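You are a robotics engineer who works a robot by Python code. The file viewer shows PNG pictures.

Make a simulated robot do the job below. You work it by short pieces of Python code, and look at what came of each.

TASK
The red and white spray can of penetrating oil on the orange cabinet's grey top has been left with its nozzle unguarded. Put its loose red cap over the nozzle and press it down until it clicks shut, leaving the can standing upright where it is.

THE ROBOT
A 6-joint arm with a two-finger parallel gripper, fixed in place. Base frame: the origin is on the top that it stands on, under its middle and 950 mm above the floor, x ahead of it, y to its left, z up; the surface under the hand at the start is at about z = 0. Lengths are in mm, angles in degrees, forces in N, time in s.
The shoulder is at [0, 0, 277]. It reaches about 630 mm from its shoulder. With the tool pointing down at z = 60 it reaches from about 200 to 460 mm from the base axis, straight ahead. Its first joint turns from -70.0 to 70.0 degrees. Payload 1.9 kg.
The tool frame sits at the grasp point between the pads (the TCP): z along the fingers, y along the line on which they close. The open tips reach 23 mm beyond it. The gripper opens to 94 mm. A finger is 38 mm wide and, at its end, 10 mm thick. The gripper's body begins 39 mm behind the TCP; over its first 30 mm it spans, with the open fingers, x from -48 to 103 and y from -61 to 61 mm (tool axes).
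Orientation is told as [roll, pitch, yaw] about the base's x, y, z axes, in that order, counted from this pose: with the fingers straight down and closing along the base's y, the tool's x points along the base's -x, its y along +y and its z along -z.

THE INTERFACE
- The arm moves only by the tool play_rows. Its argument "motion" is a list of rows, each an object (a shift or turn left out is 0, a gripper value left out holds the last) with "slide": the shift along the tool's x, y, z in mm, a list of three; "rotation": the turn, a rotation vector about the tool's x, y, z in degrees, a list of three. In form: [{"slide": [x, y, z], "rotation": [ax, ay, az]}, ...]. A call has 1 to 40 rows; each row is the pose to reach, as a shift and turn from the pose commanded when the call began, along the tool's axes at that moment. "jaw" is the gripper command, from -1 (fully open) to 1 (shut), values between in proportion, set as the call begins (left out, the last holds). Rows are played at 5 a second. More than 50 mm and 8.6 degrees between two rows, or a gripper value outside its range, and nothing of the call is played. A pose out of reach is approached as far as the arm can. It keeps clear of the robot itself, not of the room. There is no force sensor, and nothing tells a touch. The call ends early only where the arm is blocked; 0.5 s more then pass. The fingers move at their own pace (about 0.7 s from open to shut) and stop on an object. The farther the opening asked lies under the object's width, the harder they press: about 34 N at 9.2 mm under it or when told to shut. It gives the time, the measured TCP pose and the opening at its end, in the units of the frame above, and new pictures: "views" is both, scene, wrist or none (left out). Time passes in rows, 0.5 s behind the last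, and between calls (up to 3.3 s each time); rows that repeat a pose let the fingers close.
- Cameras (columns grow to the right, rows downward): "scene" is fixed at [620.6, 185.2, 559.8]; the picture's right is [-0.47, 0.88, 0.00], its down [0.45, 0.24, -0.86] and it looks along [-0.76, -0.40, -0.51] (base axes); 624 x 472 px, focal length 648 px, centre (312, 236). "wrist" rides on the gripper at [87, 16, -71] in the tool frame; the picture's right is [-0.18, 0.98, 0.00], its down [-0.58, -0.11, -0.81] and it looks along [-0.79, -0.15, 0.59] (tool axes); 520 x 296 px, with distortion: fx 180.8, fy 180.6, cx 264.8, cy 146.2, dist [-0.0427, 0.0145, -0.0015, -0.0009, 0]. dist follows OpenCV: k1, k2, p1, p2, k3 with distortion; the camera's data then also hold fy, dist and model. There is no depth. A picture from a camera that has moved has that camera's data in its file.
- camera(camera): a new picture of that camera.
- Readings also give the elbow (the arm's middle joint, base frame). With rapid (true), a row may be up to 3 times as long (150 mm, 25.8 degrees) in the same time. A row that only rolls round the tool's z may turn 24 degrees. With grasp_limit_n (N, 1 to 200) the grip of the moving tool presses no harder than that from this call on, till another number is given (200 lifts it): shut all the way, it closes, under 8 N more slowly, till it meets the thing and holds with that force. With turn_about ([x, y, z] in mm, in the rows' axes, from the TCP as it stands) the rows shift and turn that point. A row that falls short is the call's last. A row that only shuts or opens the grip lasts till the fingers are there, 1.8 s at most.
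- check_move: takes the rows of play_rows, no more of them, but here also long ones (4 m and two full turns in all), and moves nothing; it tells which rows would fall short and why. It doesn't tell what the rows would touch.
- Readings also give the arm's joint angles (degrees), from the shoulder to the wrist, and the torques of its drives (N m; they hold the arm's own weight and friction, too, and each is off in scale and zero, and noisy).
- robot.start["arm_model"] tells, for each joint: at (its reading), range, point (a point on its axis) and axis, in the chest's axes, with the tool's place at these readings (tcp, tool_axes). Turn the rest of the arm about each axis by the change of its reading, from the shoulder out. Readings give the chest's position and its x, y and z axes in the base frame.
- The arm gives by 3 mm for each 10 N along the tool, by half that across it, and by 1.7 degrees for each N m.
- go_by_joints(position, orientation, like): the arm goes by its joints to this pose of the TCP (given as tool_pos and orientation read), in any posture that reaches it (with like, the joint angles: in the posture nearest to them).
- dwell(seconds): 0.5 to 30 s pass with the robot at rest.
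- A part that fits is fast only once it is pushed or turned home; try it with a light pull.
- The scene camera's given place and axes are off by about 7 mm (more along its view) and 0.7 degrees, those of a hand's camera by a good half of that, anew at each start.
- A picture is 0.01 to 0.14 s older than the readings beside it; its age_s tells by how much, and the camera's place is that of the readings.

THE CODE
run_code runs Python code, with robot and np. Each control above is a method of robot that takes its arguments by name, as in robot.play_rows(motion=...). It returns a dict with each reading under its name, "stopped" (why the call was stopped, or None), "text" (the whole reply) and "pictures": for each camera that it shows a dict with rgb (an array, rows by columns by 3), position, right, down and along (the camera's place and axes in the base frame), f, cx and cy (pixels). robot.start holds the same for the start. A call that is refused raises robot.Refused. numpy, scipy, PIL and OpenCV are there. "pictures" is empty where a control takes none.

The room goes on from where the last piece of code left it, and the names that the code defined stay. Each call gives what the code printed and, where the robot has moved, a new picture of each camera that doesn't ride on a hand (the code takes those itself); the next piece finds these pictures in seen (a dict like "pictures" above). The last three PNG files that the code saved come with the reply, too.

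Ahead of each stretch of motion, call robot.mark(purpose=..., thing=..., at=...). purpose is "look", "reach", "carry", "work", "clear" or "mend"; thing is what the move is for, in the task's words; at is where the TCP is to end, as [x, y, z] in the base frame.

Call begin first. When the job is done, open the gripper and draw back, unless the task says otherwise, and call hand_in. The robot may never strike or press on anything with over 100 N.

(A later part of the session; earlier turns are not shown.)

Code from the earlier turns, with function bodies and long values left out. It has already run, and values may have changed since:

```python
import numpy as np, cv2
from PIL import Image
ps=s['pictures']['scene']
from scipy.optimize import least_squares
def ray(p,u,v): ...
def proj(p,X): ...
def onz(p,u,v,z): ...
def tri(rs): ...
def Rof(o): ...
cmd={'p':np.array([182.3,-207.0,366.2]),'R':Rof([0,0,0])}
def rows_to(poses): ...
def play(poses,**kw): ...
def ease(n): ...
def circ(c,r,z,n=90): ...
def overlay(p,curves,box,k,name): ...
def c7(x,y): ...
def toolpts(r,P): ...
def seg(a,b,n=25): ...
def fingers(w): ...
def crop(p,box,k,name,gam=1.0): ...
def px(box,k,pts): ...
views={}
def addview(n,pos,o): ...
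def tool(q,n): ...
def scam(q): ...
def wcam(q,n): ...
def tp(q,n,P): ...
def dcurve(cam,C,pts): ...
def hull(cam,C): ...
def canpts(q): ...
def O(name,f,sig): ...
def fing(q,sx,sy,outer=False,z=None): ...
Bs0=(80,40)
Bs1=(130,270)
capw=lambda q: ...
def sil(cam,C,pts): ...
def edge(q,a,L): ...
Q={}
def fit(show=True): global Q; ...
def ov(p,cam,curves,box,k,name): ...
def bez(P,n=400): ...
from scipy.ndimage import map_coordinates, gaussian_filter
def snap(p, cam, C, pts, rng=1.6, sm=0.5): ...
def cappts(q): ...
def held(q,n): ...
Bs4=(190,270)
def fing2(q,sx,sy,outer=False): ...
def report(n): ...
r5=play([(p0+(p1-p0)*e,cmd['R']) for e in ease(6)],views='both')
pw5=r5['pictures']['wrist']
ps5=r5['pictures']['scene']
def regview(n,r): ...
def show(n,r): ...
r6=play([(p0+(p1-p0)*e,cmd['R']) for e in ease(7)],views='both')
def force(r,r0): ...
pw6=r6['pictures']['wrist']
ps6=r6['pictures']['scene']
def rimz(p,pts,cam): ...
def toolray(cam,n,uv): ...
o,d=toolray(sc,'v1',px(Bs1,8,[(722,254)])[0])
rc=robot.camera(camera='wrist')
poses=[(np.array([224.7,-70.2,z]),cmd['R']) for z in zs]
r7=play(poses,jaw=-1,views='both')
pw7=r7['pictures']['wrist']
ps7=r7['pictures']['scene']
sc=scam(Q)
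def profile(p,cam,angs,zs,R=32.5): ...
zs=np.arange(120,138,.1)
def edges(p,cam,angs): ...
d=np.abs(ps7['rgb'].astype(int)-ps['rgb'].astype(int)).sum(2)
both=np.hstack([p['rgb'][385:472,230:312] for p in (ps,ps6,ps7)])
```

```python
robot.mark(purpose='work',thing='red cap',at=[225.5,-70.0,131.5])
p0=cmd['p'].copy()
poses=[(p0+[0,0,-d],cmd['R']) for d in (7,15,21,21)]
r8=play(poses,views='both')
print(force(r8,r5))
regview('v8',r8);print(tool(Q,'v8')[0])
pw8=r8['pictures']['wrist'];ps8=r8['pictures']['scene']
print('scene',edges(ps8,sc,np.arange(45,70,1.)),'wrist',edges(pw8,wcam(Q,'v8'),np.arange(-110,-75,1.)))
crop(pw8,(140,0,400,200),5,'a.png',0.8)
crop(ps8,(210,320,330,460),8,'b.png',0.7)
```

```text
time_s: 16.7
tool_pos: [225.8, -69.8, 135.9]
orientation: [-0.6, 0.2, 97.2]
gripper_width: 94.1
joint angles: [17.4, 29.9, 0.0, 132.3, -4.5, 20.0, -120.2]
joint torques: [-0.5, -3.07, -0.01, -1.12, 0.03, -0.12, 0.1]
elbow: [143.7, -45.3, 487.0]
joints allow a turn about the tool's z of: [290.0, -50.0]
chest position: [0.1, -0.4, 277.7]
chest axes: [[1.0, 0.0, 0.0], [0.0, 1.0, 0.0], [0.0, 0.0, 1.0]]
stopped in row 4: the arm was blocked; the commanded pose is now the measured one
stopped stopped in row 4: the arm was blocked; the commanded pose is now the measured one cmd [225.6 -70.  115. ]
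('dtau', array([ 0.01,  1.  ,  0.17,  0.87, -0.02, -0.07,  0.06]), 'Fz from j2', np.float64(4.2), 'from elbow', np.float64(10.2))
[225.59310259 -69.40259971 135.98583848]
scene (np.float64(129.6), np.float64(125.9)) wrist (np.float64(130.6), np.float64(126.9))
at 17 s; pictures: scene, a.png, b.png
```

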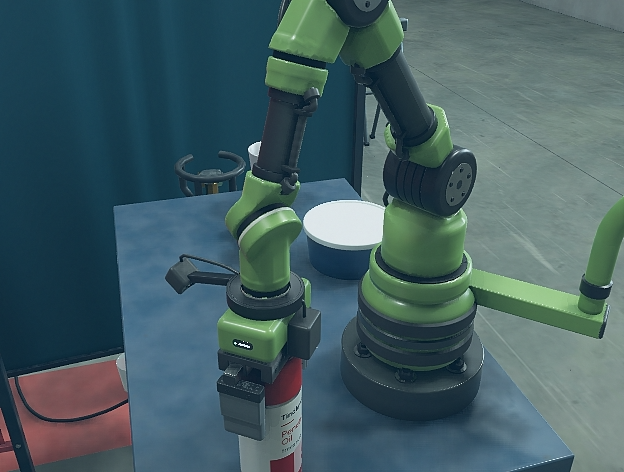

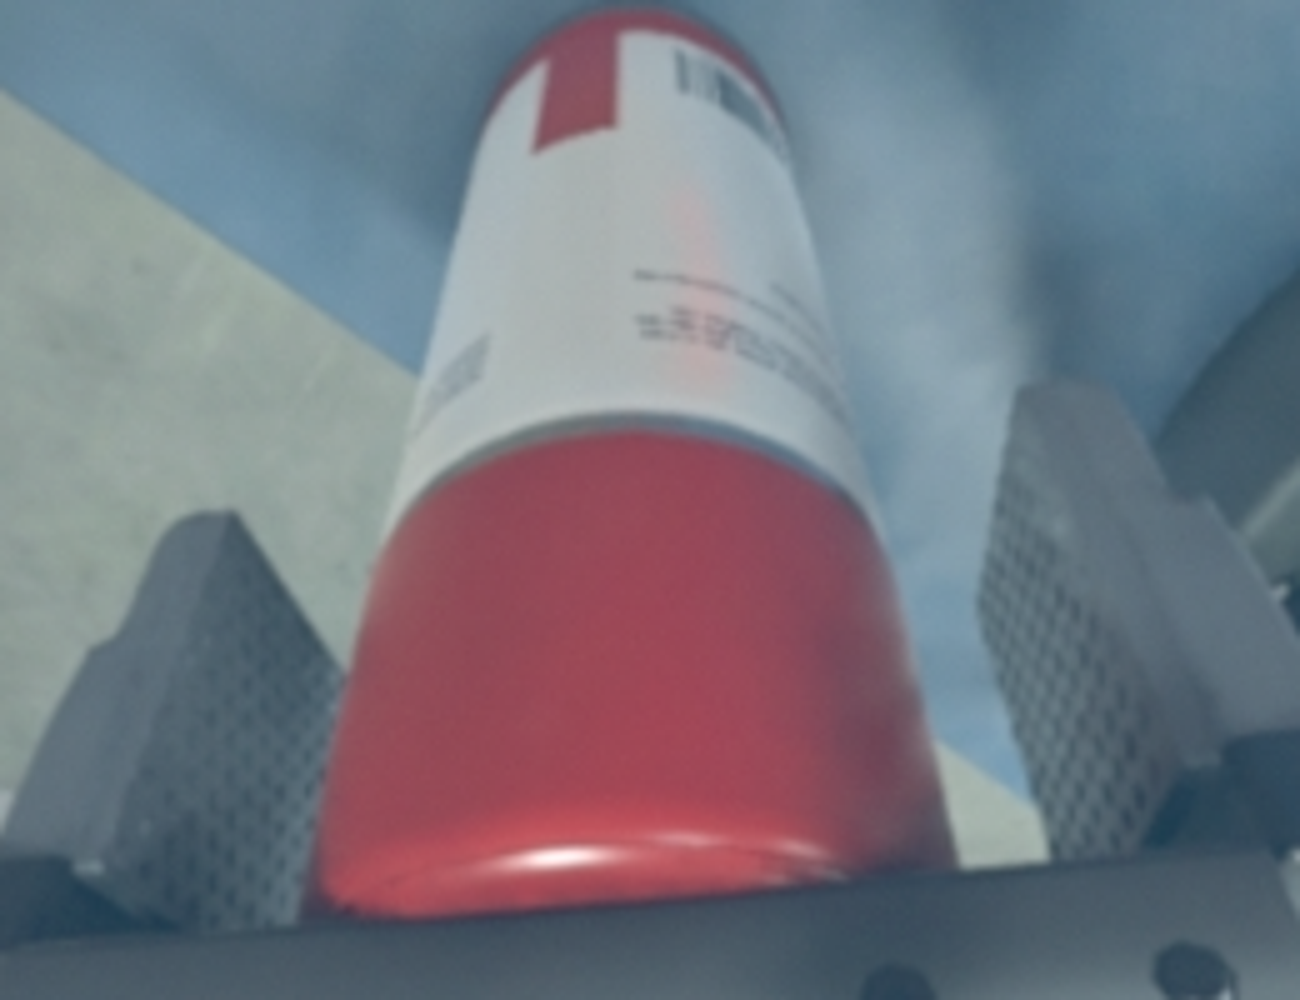

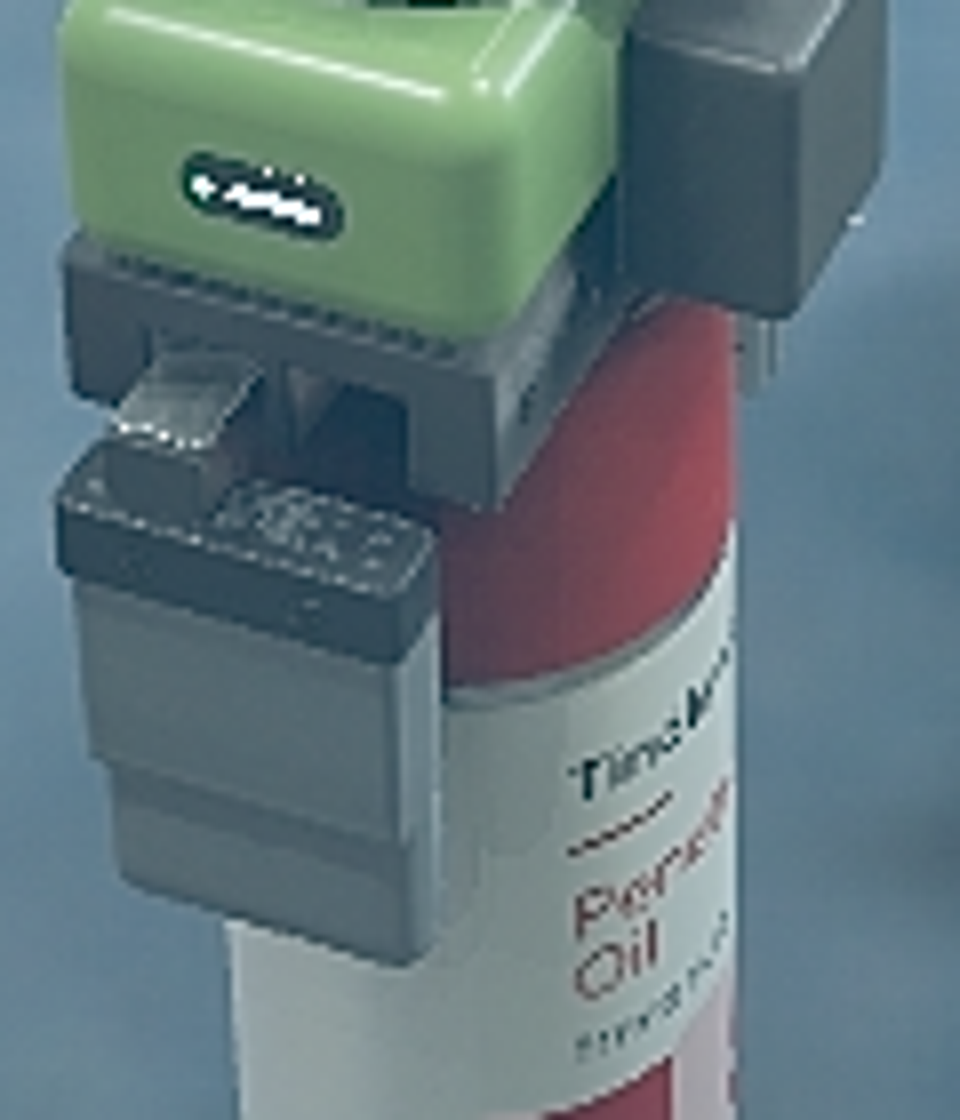

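```python
cam=wcam(Q,'v8');B8=(140,0)
a8=snap(pw8,cam,hull(cam,canpts(Q)),px(B8,5,[(520,62),(575,22),(640,8),(700,22),(755,62),(470,160),(445,260),(420,360),(400,460),(800,175),(825,280),(850,380)]),rng=2)
a9=snap(pw8,cam,circ((Q['cx'],Q['cy']),Q['cR'],Q['cS']),px(B8,5,[(450,462),(530,427),(630,410),(730,425),(810,462)]),rng=1.5)
def rs(x):
    q=dict(Q);q.update(v8x=x[0],v8y=x[1],v8z=x[2],v8a=x[3],v8b=x[4]);c=wcam(q,'v8')
    return np.r_[sil(c,canpts(q),a8)/.35,dcurve(c,circ((q['cx'],q['cy']),q['cR'],q['cS']),a9)/.35,x[:3]/.6,x[3:]/.15]
f=least_squares(rs,np.zeros(5));print(f.x.round(2),np.abs(f.fun).max())
cur=views['v8'][0]+f.x[:3];print('tool now',cur)
cmd['p']=cur.copy();cmd['R']=Rof(r8['orientation'])
robot.mark(purpose='reach',thing='red cap',at=[225.1,-70.0,160])
p0=cmd['p'].copy();p1=np.array([Q['cx'],Q['cy'],160.]);o0=np.array(r8['orientation']);o1=np.array([0,0,97.2])
r9=play([(p0+(p1-p0)*e,Rof(o0+(o1-o0)*e)) for e in ease(4)],jaw=-0.68,grasp_limit_n=15,views='both')
regview('v9',r9);print(tool(Q,'v9')[0])
pw9=r9['pictures']['wrist'];ps9=r9['pictures']['scene']
print('scene',edges(ps9,sc,np.arange(45,70,1.)),'wrist',edges(pw9,wcam(Q,'v9'),np.arange(-110,-75,1.)))
show('v9',r9)
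```

```text
[-0.07 -0.29 -0.34 -0.07  0.09] 3.6049476274355654
tool now [225.52582385 -69.68943655 135.64710257]
time_s: 17.9
tool_pos: [225.7, -69.6, 159.1]
orientation: [0.0, 0.2, 97.3]
gripper_width: 78.6
joint angles: [17.1, 24.9, 0.0, 131.0, -7.6, 27.8, -121.0]
joint torques: [-0.41, -4.94, -0.22, -2.5, -0.02, 0.09, -0.08]
elbow: [124.9, -35.6, 501.0]
joints allow a turn about the tool's z of: [290.0, -50.0]
chest position: [0.1, -0.4, 277.7]
chest axes: [[1.0, 0.0, 0.0], [0.0, 1.0, 0.0], [0.0, 0.0, 1.0]]
stopped None cmd [225.06062788 -69.95897473 160.        ]
[225.19822656 -69.39492267 158.69907107]
scene (np.float64(129.6), np.float64(126.0)) wrist (np.float64(130.3), np.float64(126.7))
at 18 s; pictures: scene, a.png, b.png
```

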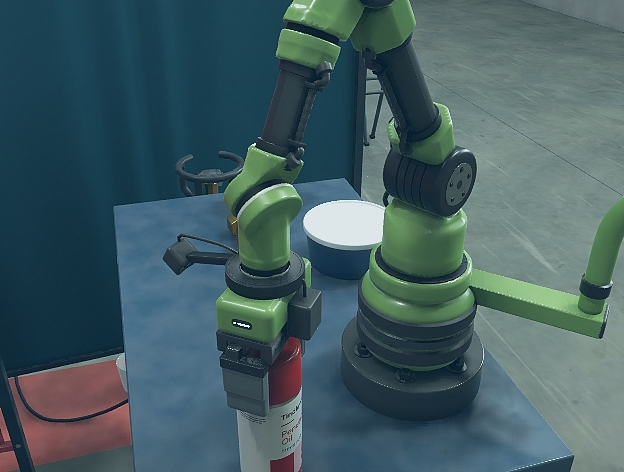

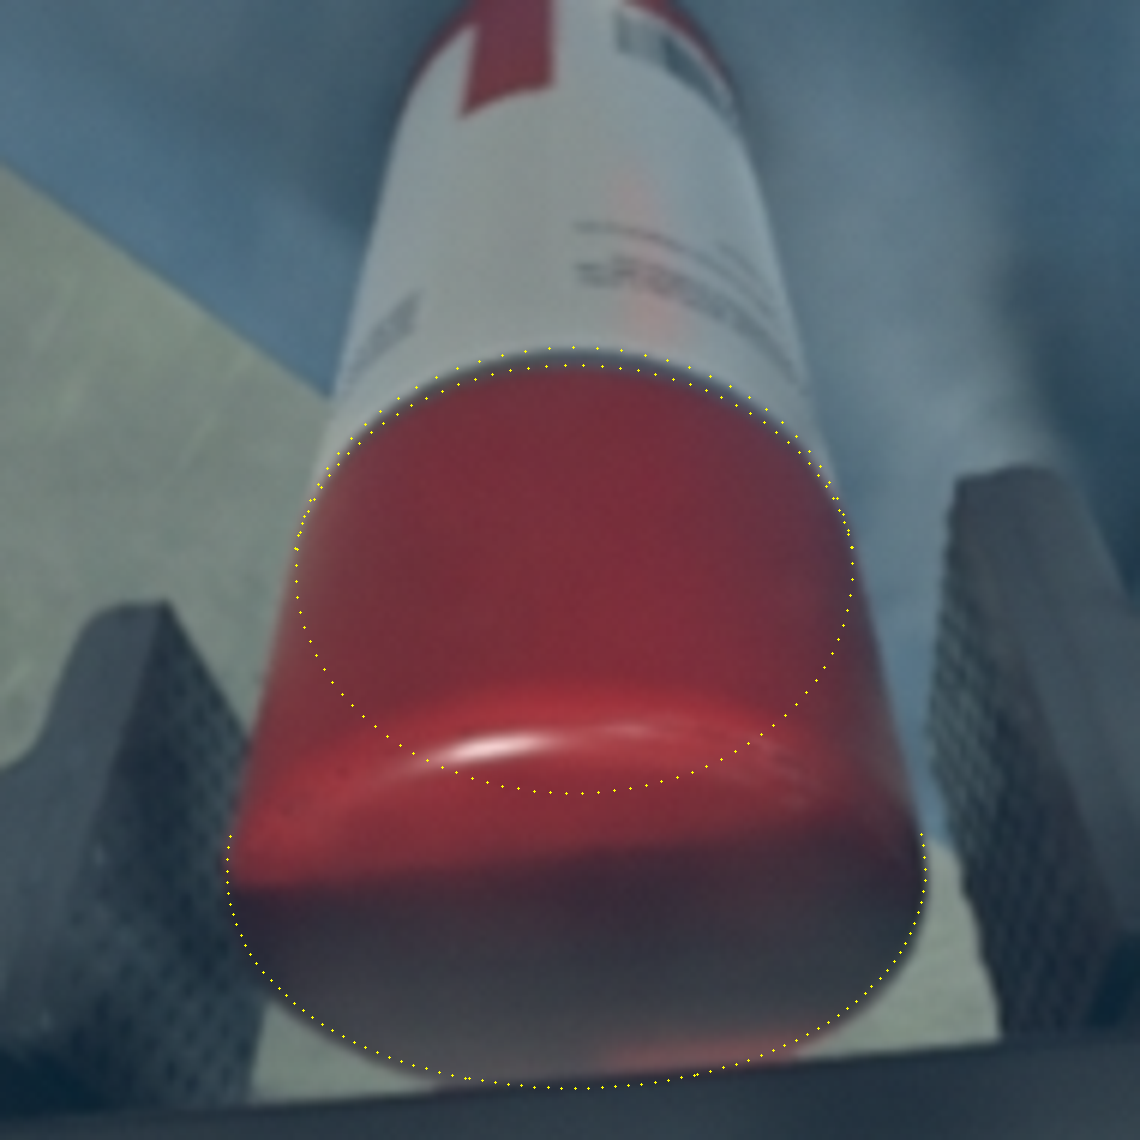

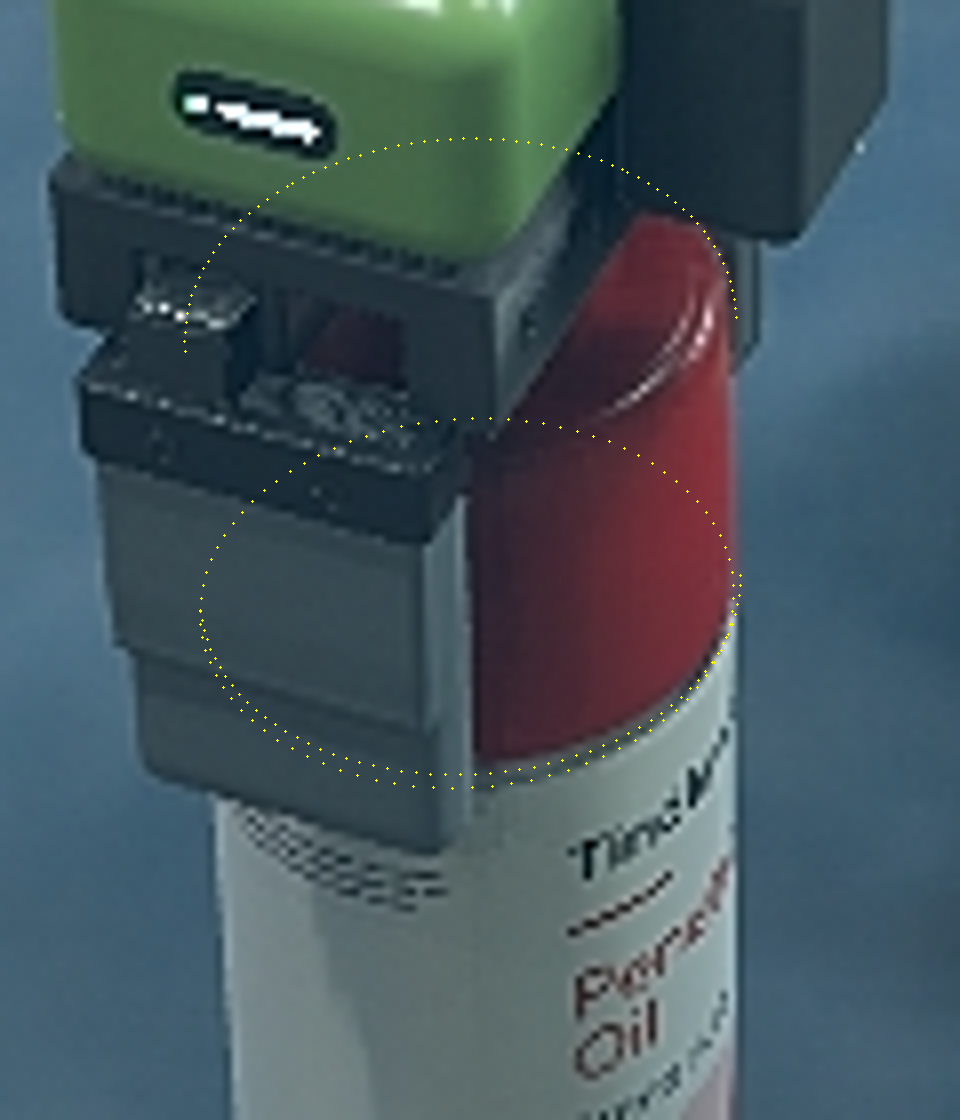

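```python
robot.mark(purpose='work',thing='red cap (light trial pull)',at=[225.1,-70.0,165])
r10=play([(cmd['p'].copy(),cmd['R'])],jaw=1,grasp_limit_n=15,views='scene')
p0=cmd['p'].copy()
r11=play([(p0+[0,0,5*e],cmd['R']) for e in ease(3)],views='both')
regview('v11',r11);print(tool(Q,'v11')[0])
pw11=r11['pictures']['wrist'];ps11=r11['pictures']['scene']
zs=np.arange(120,142,.1)
def edges2(p,cam,angs):
    pr=profile(p,cam,angs,zs);red=pr[:,0]-pr[:,1];mid=(red[:20].mean()+red[-20:].mean())/2
    i=np.argmax(red>mid);g=np.gradient(gaussian_filter(pr[:,1],4));return round(zs[i],2),round(zs[:i-15][g[:i-15].argmin()],2)
for p in (ps9,r10['pictures']['scene'],ps11): print('scene',edges2(p,sc,np.arange(45,70,1.)))
both=np.hstack([p['rgb'][365:472,228:312] for p in (ps9,r10['pictures']['scene'],ps11)])
Image.fromarray(both).resize((both.shape[1]*6,both.shape[0]*6),Image.BICUBIC).save('b.png')
crop(pw11,(170,0,360,190),6,'a.png',0.8)
```

```text
time_s: 18.8
tool_pos: [225.6, -69.6, 159.1]
orientation: [0.0, 0.2, 97.3]
gripper_width: 65.7
joint angles: [17.1, 24.9, 0.0, 131.0, -7.6, 27.8, -121.0]
joint torques: [-0.29, -4.94, -0.14, -2.15, 0.03, -0.03, -0.06]
elbow: [124.9, -35.6, 501.0]
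joints allow a turn about the tool's z of: [290.0, -50.0]
chest position: [0.1, -0.4, 277.7]
chest axes: [[1.0, 0.0, 0.0], [0.0, 1.0, 0.0], [0.0, 0.0, 1.0]]
stopped None cmd [225.06062788 -69.95897473 160.        ]
time_s: 19.7
tool_pos: [225.8, -70.1, 163.0]
orientation: [0.0, 0.2, 97.3]
gripper_width: 65.2
joint angles: [17.3, 24.2, 0.0, 130.6, -7.8, 29.0, -121.5]
joint torques: [-0.13, -5.54, -0.17, -2.94, -0.05, 0.1, -0.07]
elbow: [123.5, -39.0, 503.8]
joints allow a turn about the tool's z of: [290.0, -50.0]
chest position: [0.1, -0.4, 277.7]
chest axes: [[1.0, 0.0, 0.0], [0.0, 1.0, 0.0], [0.0, 0.0, 1.0]]
stopped None cmd [225.06062788 -69.95897473 165.        ]
[226.14822656 -69.49492267 162.34907107]
scene (np.float64(129.6), np.float64(126.0))
scene (np.float64(129.5), np.float64(125.8))
scene (np.float64(133.2), np.float64(129.5))
at 20 s; pictures: scene, b.png, a.png
```

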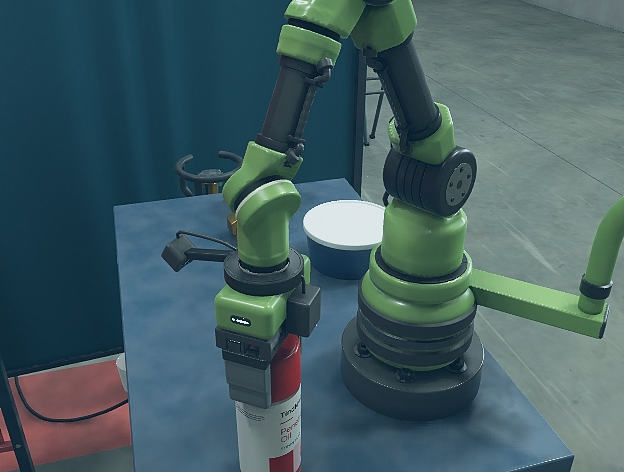

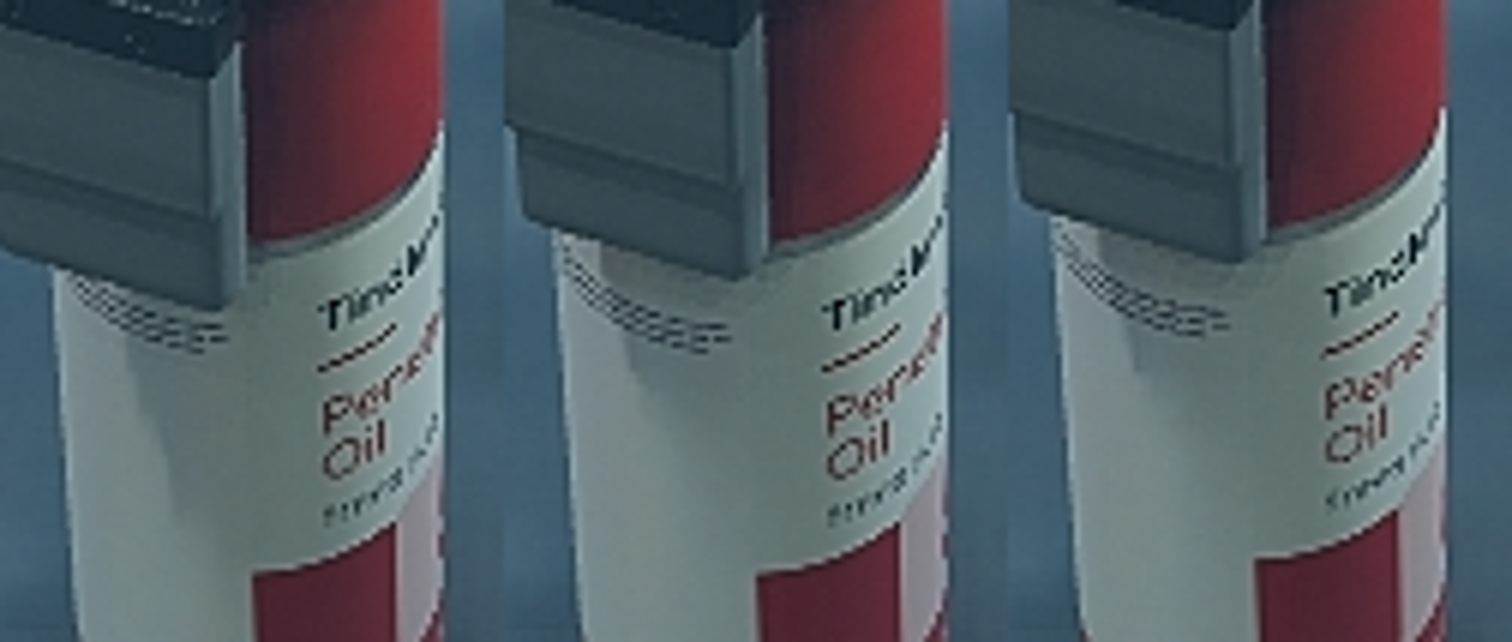

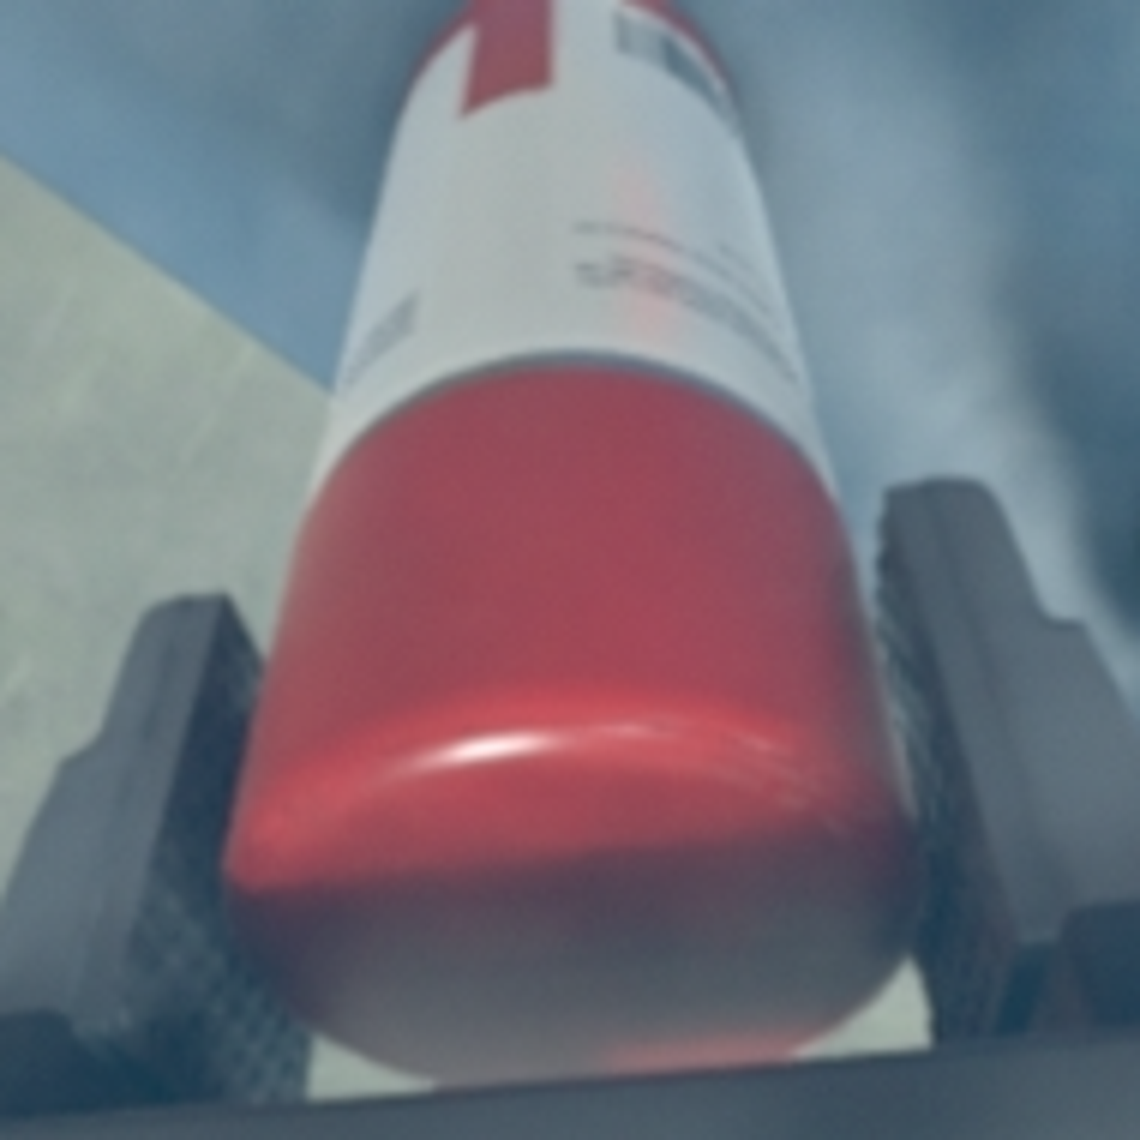

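```python
robot.mark(purpose='carry',thing='spray can (set back down)',at=[225.1,-70.0,159.3])
p0=cmd['p'].copy()
r12=play([(p0+[0,0,-5.8*e],cmd['R']) for e in ease(3)],views='scene')
e12=edges2(r12['pictures']['scene'],sc,np.arange(45,70,1.));print(e12)
if e12[1]<126.6:
    robot.mark(purpose='clear',thing='red cap',at=[225.1,-70.0,270])
    r13=play([(cmd['p'].copy(),cmd['R'])],jaw=-1)
    p0=cmd['p'].copy();p1=np.array([p0[0],p0[1],270.])
    r14=play([(p0+(p1-p0)*e,cmd['R']) for e in ease(7)],views='both')
    pe=r14['pictures']['scene']
    print([edges2(pe,sc,np.arange(a,a+25,1.)) for a in(-25,10,45)])
    both=np.hstack([p['rgb'][310:472,180:320] for p in (ps,pe)])
    Image.fromarray(both).resize((both.shape[1]*5,both.shape[0]*5),Image.BICUBIC).save('b.png')
    crop(r14['pictures']['wrist'],(0,0,520,296),2,'a.png',0.8)
```

```text
time_s: 20.5
tool_pos: [225.1, -70.0, 159.4]
orientation: [0.0, 0.2, 97.3]
gripper_width: 65.2
joint angles: [17.1, 24.9, 0.0, 131.0, -7.6, 27.9, -121.0]
joint torques: [-0.02, -4.2, -0.03, -2.44, 0.12, -0.03, -0.08]
elbow: [125.4, -36.2, 499.9]
joints allow a turn about the tool's z of: [290.0, -50.0]
chest position: [0.1, -0.4, 277.7]
chest axes: [[1.0, 0.0, 0.0], [0.0, 1.0, 0.0], [0.0, 0.0, 1.0]]
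stopped None cmd [225.06062788 -69.95897473 159.2       ]
(np.float64(129.7), np.float64(126.1))
time_s: 21.0
tool_pos: [225.6, -69.6, 158.0]
orientation: [0.0, 0.2, 97.3]
gripper_width: 94.0
joint angles: [17.2, 25.1, 0.0, 131.1, -7.5, 27.5, -120.9]
joint torques: [-0.36, -4.45, -0.17, -1.83, 0.03, 0.0, 0.04]
elbow: [127.0, -39.7, 501.1]
joints allow a turn about the tool's z of: [290.0, -50.0]
chest position: [0.1, -0.4, 277.7]
chest axes: [[1.0, 0.0, 0.0], [0.0, 1.0, 0.0], [0.0, 0.0, 1.0]]
stopped None cmd [225.06062788 -69.95897473 159.2       ]
time_s: 23.0
tool_pos: [225.2, -69.1, 268.3]
orientation: [0.0, 0.2, 97.3]
gripper_width: 94.0
joint angles: [17.1, 6.9, 0.0, 117.7, -17.9, 64.8, -131.9]
joint torques: [-0.34, -3.6, -0.07, -3.64, 0.04, -0.02, 0.0]
elbow: [54.5, -15.9, 529.6]
joints allow a turn about the tool's z of: [300.0, -40.0]
chest position: [0.1, -0.4, 277.7]
chest axes: [[1.0, 0.0, 0.0], [0.0, 1.0, 0.0], [0.0, 0.0, 1.0]]
stopped None cmd [225.06062788 -69.95897473 270.        ]
[(np.float64(129.8), np.float64(126.3)), (np.float64(129.8), np.float64(126.0)), (np.float64(129.9), np.float64(126.2))]
at 23 s; pictures: scene, b.png, a.png
```

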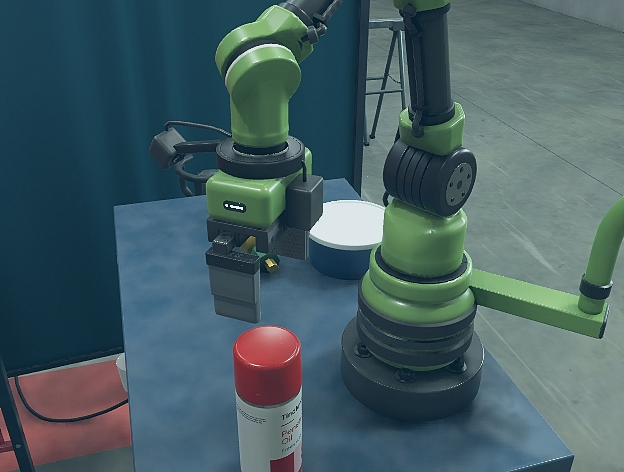

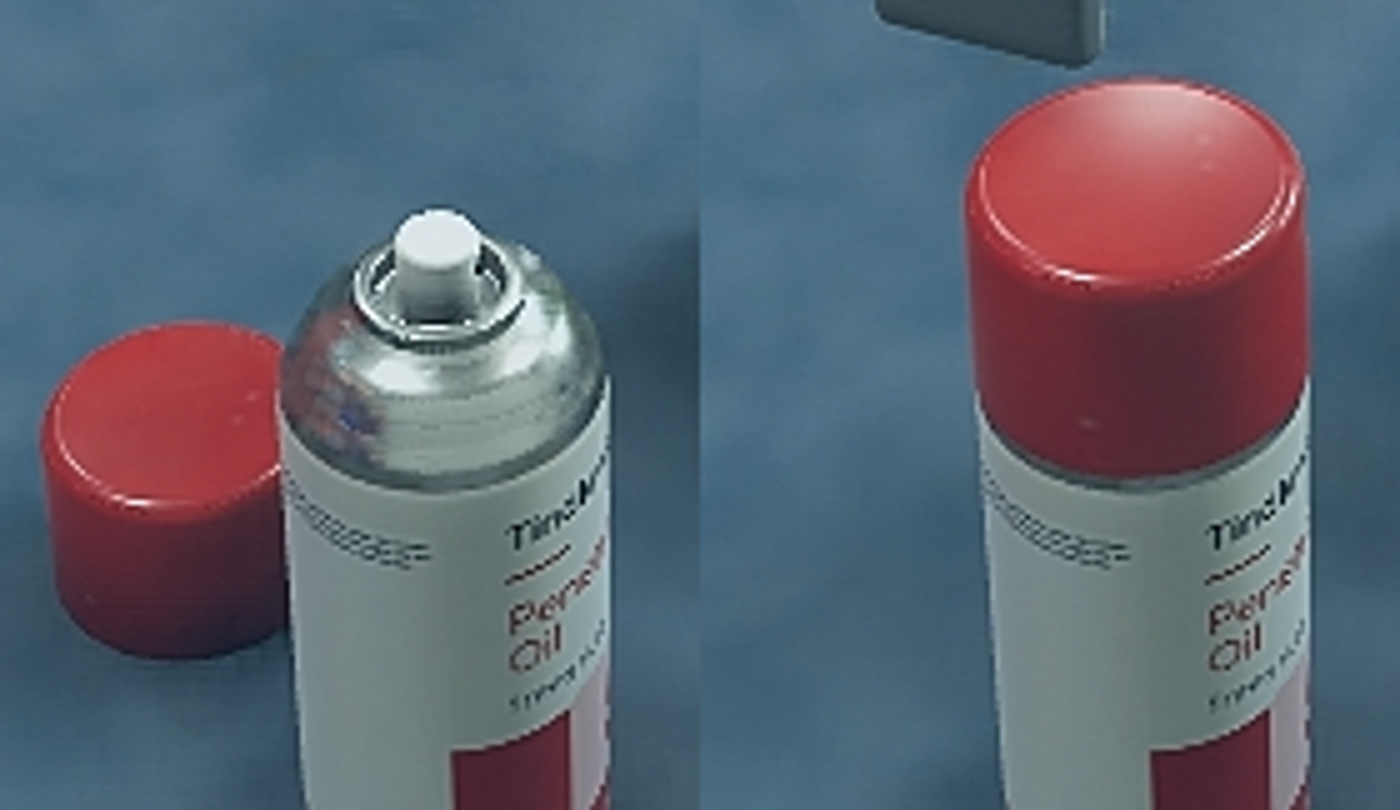

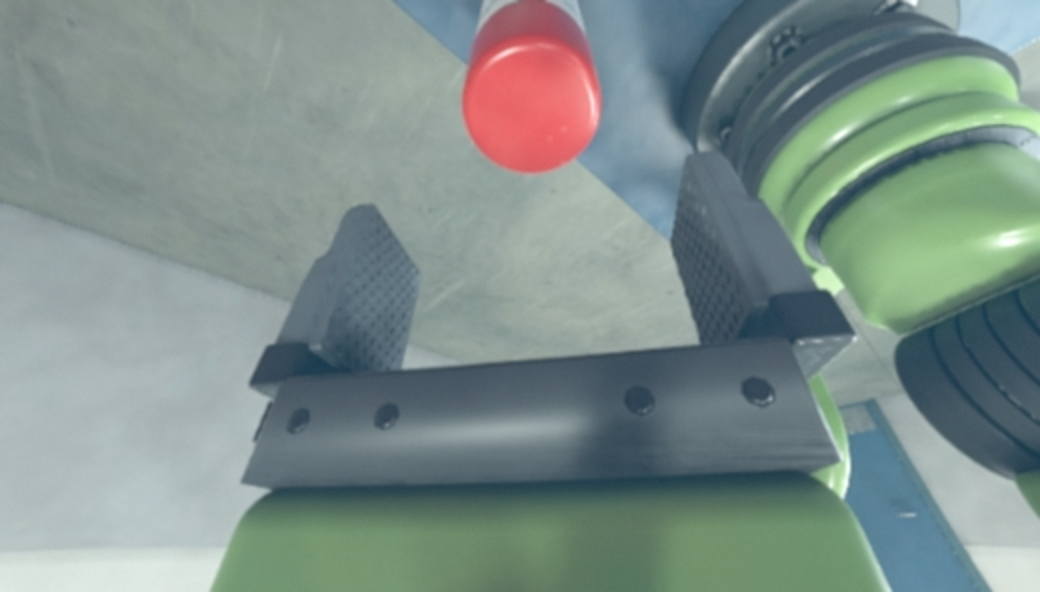

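Request:
hand_in()

```text
Handed in.
```

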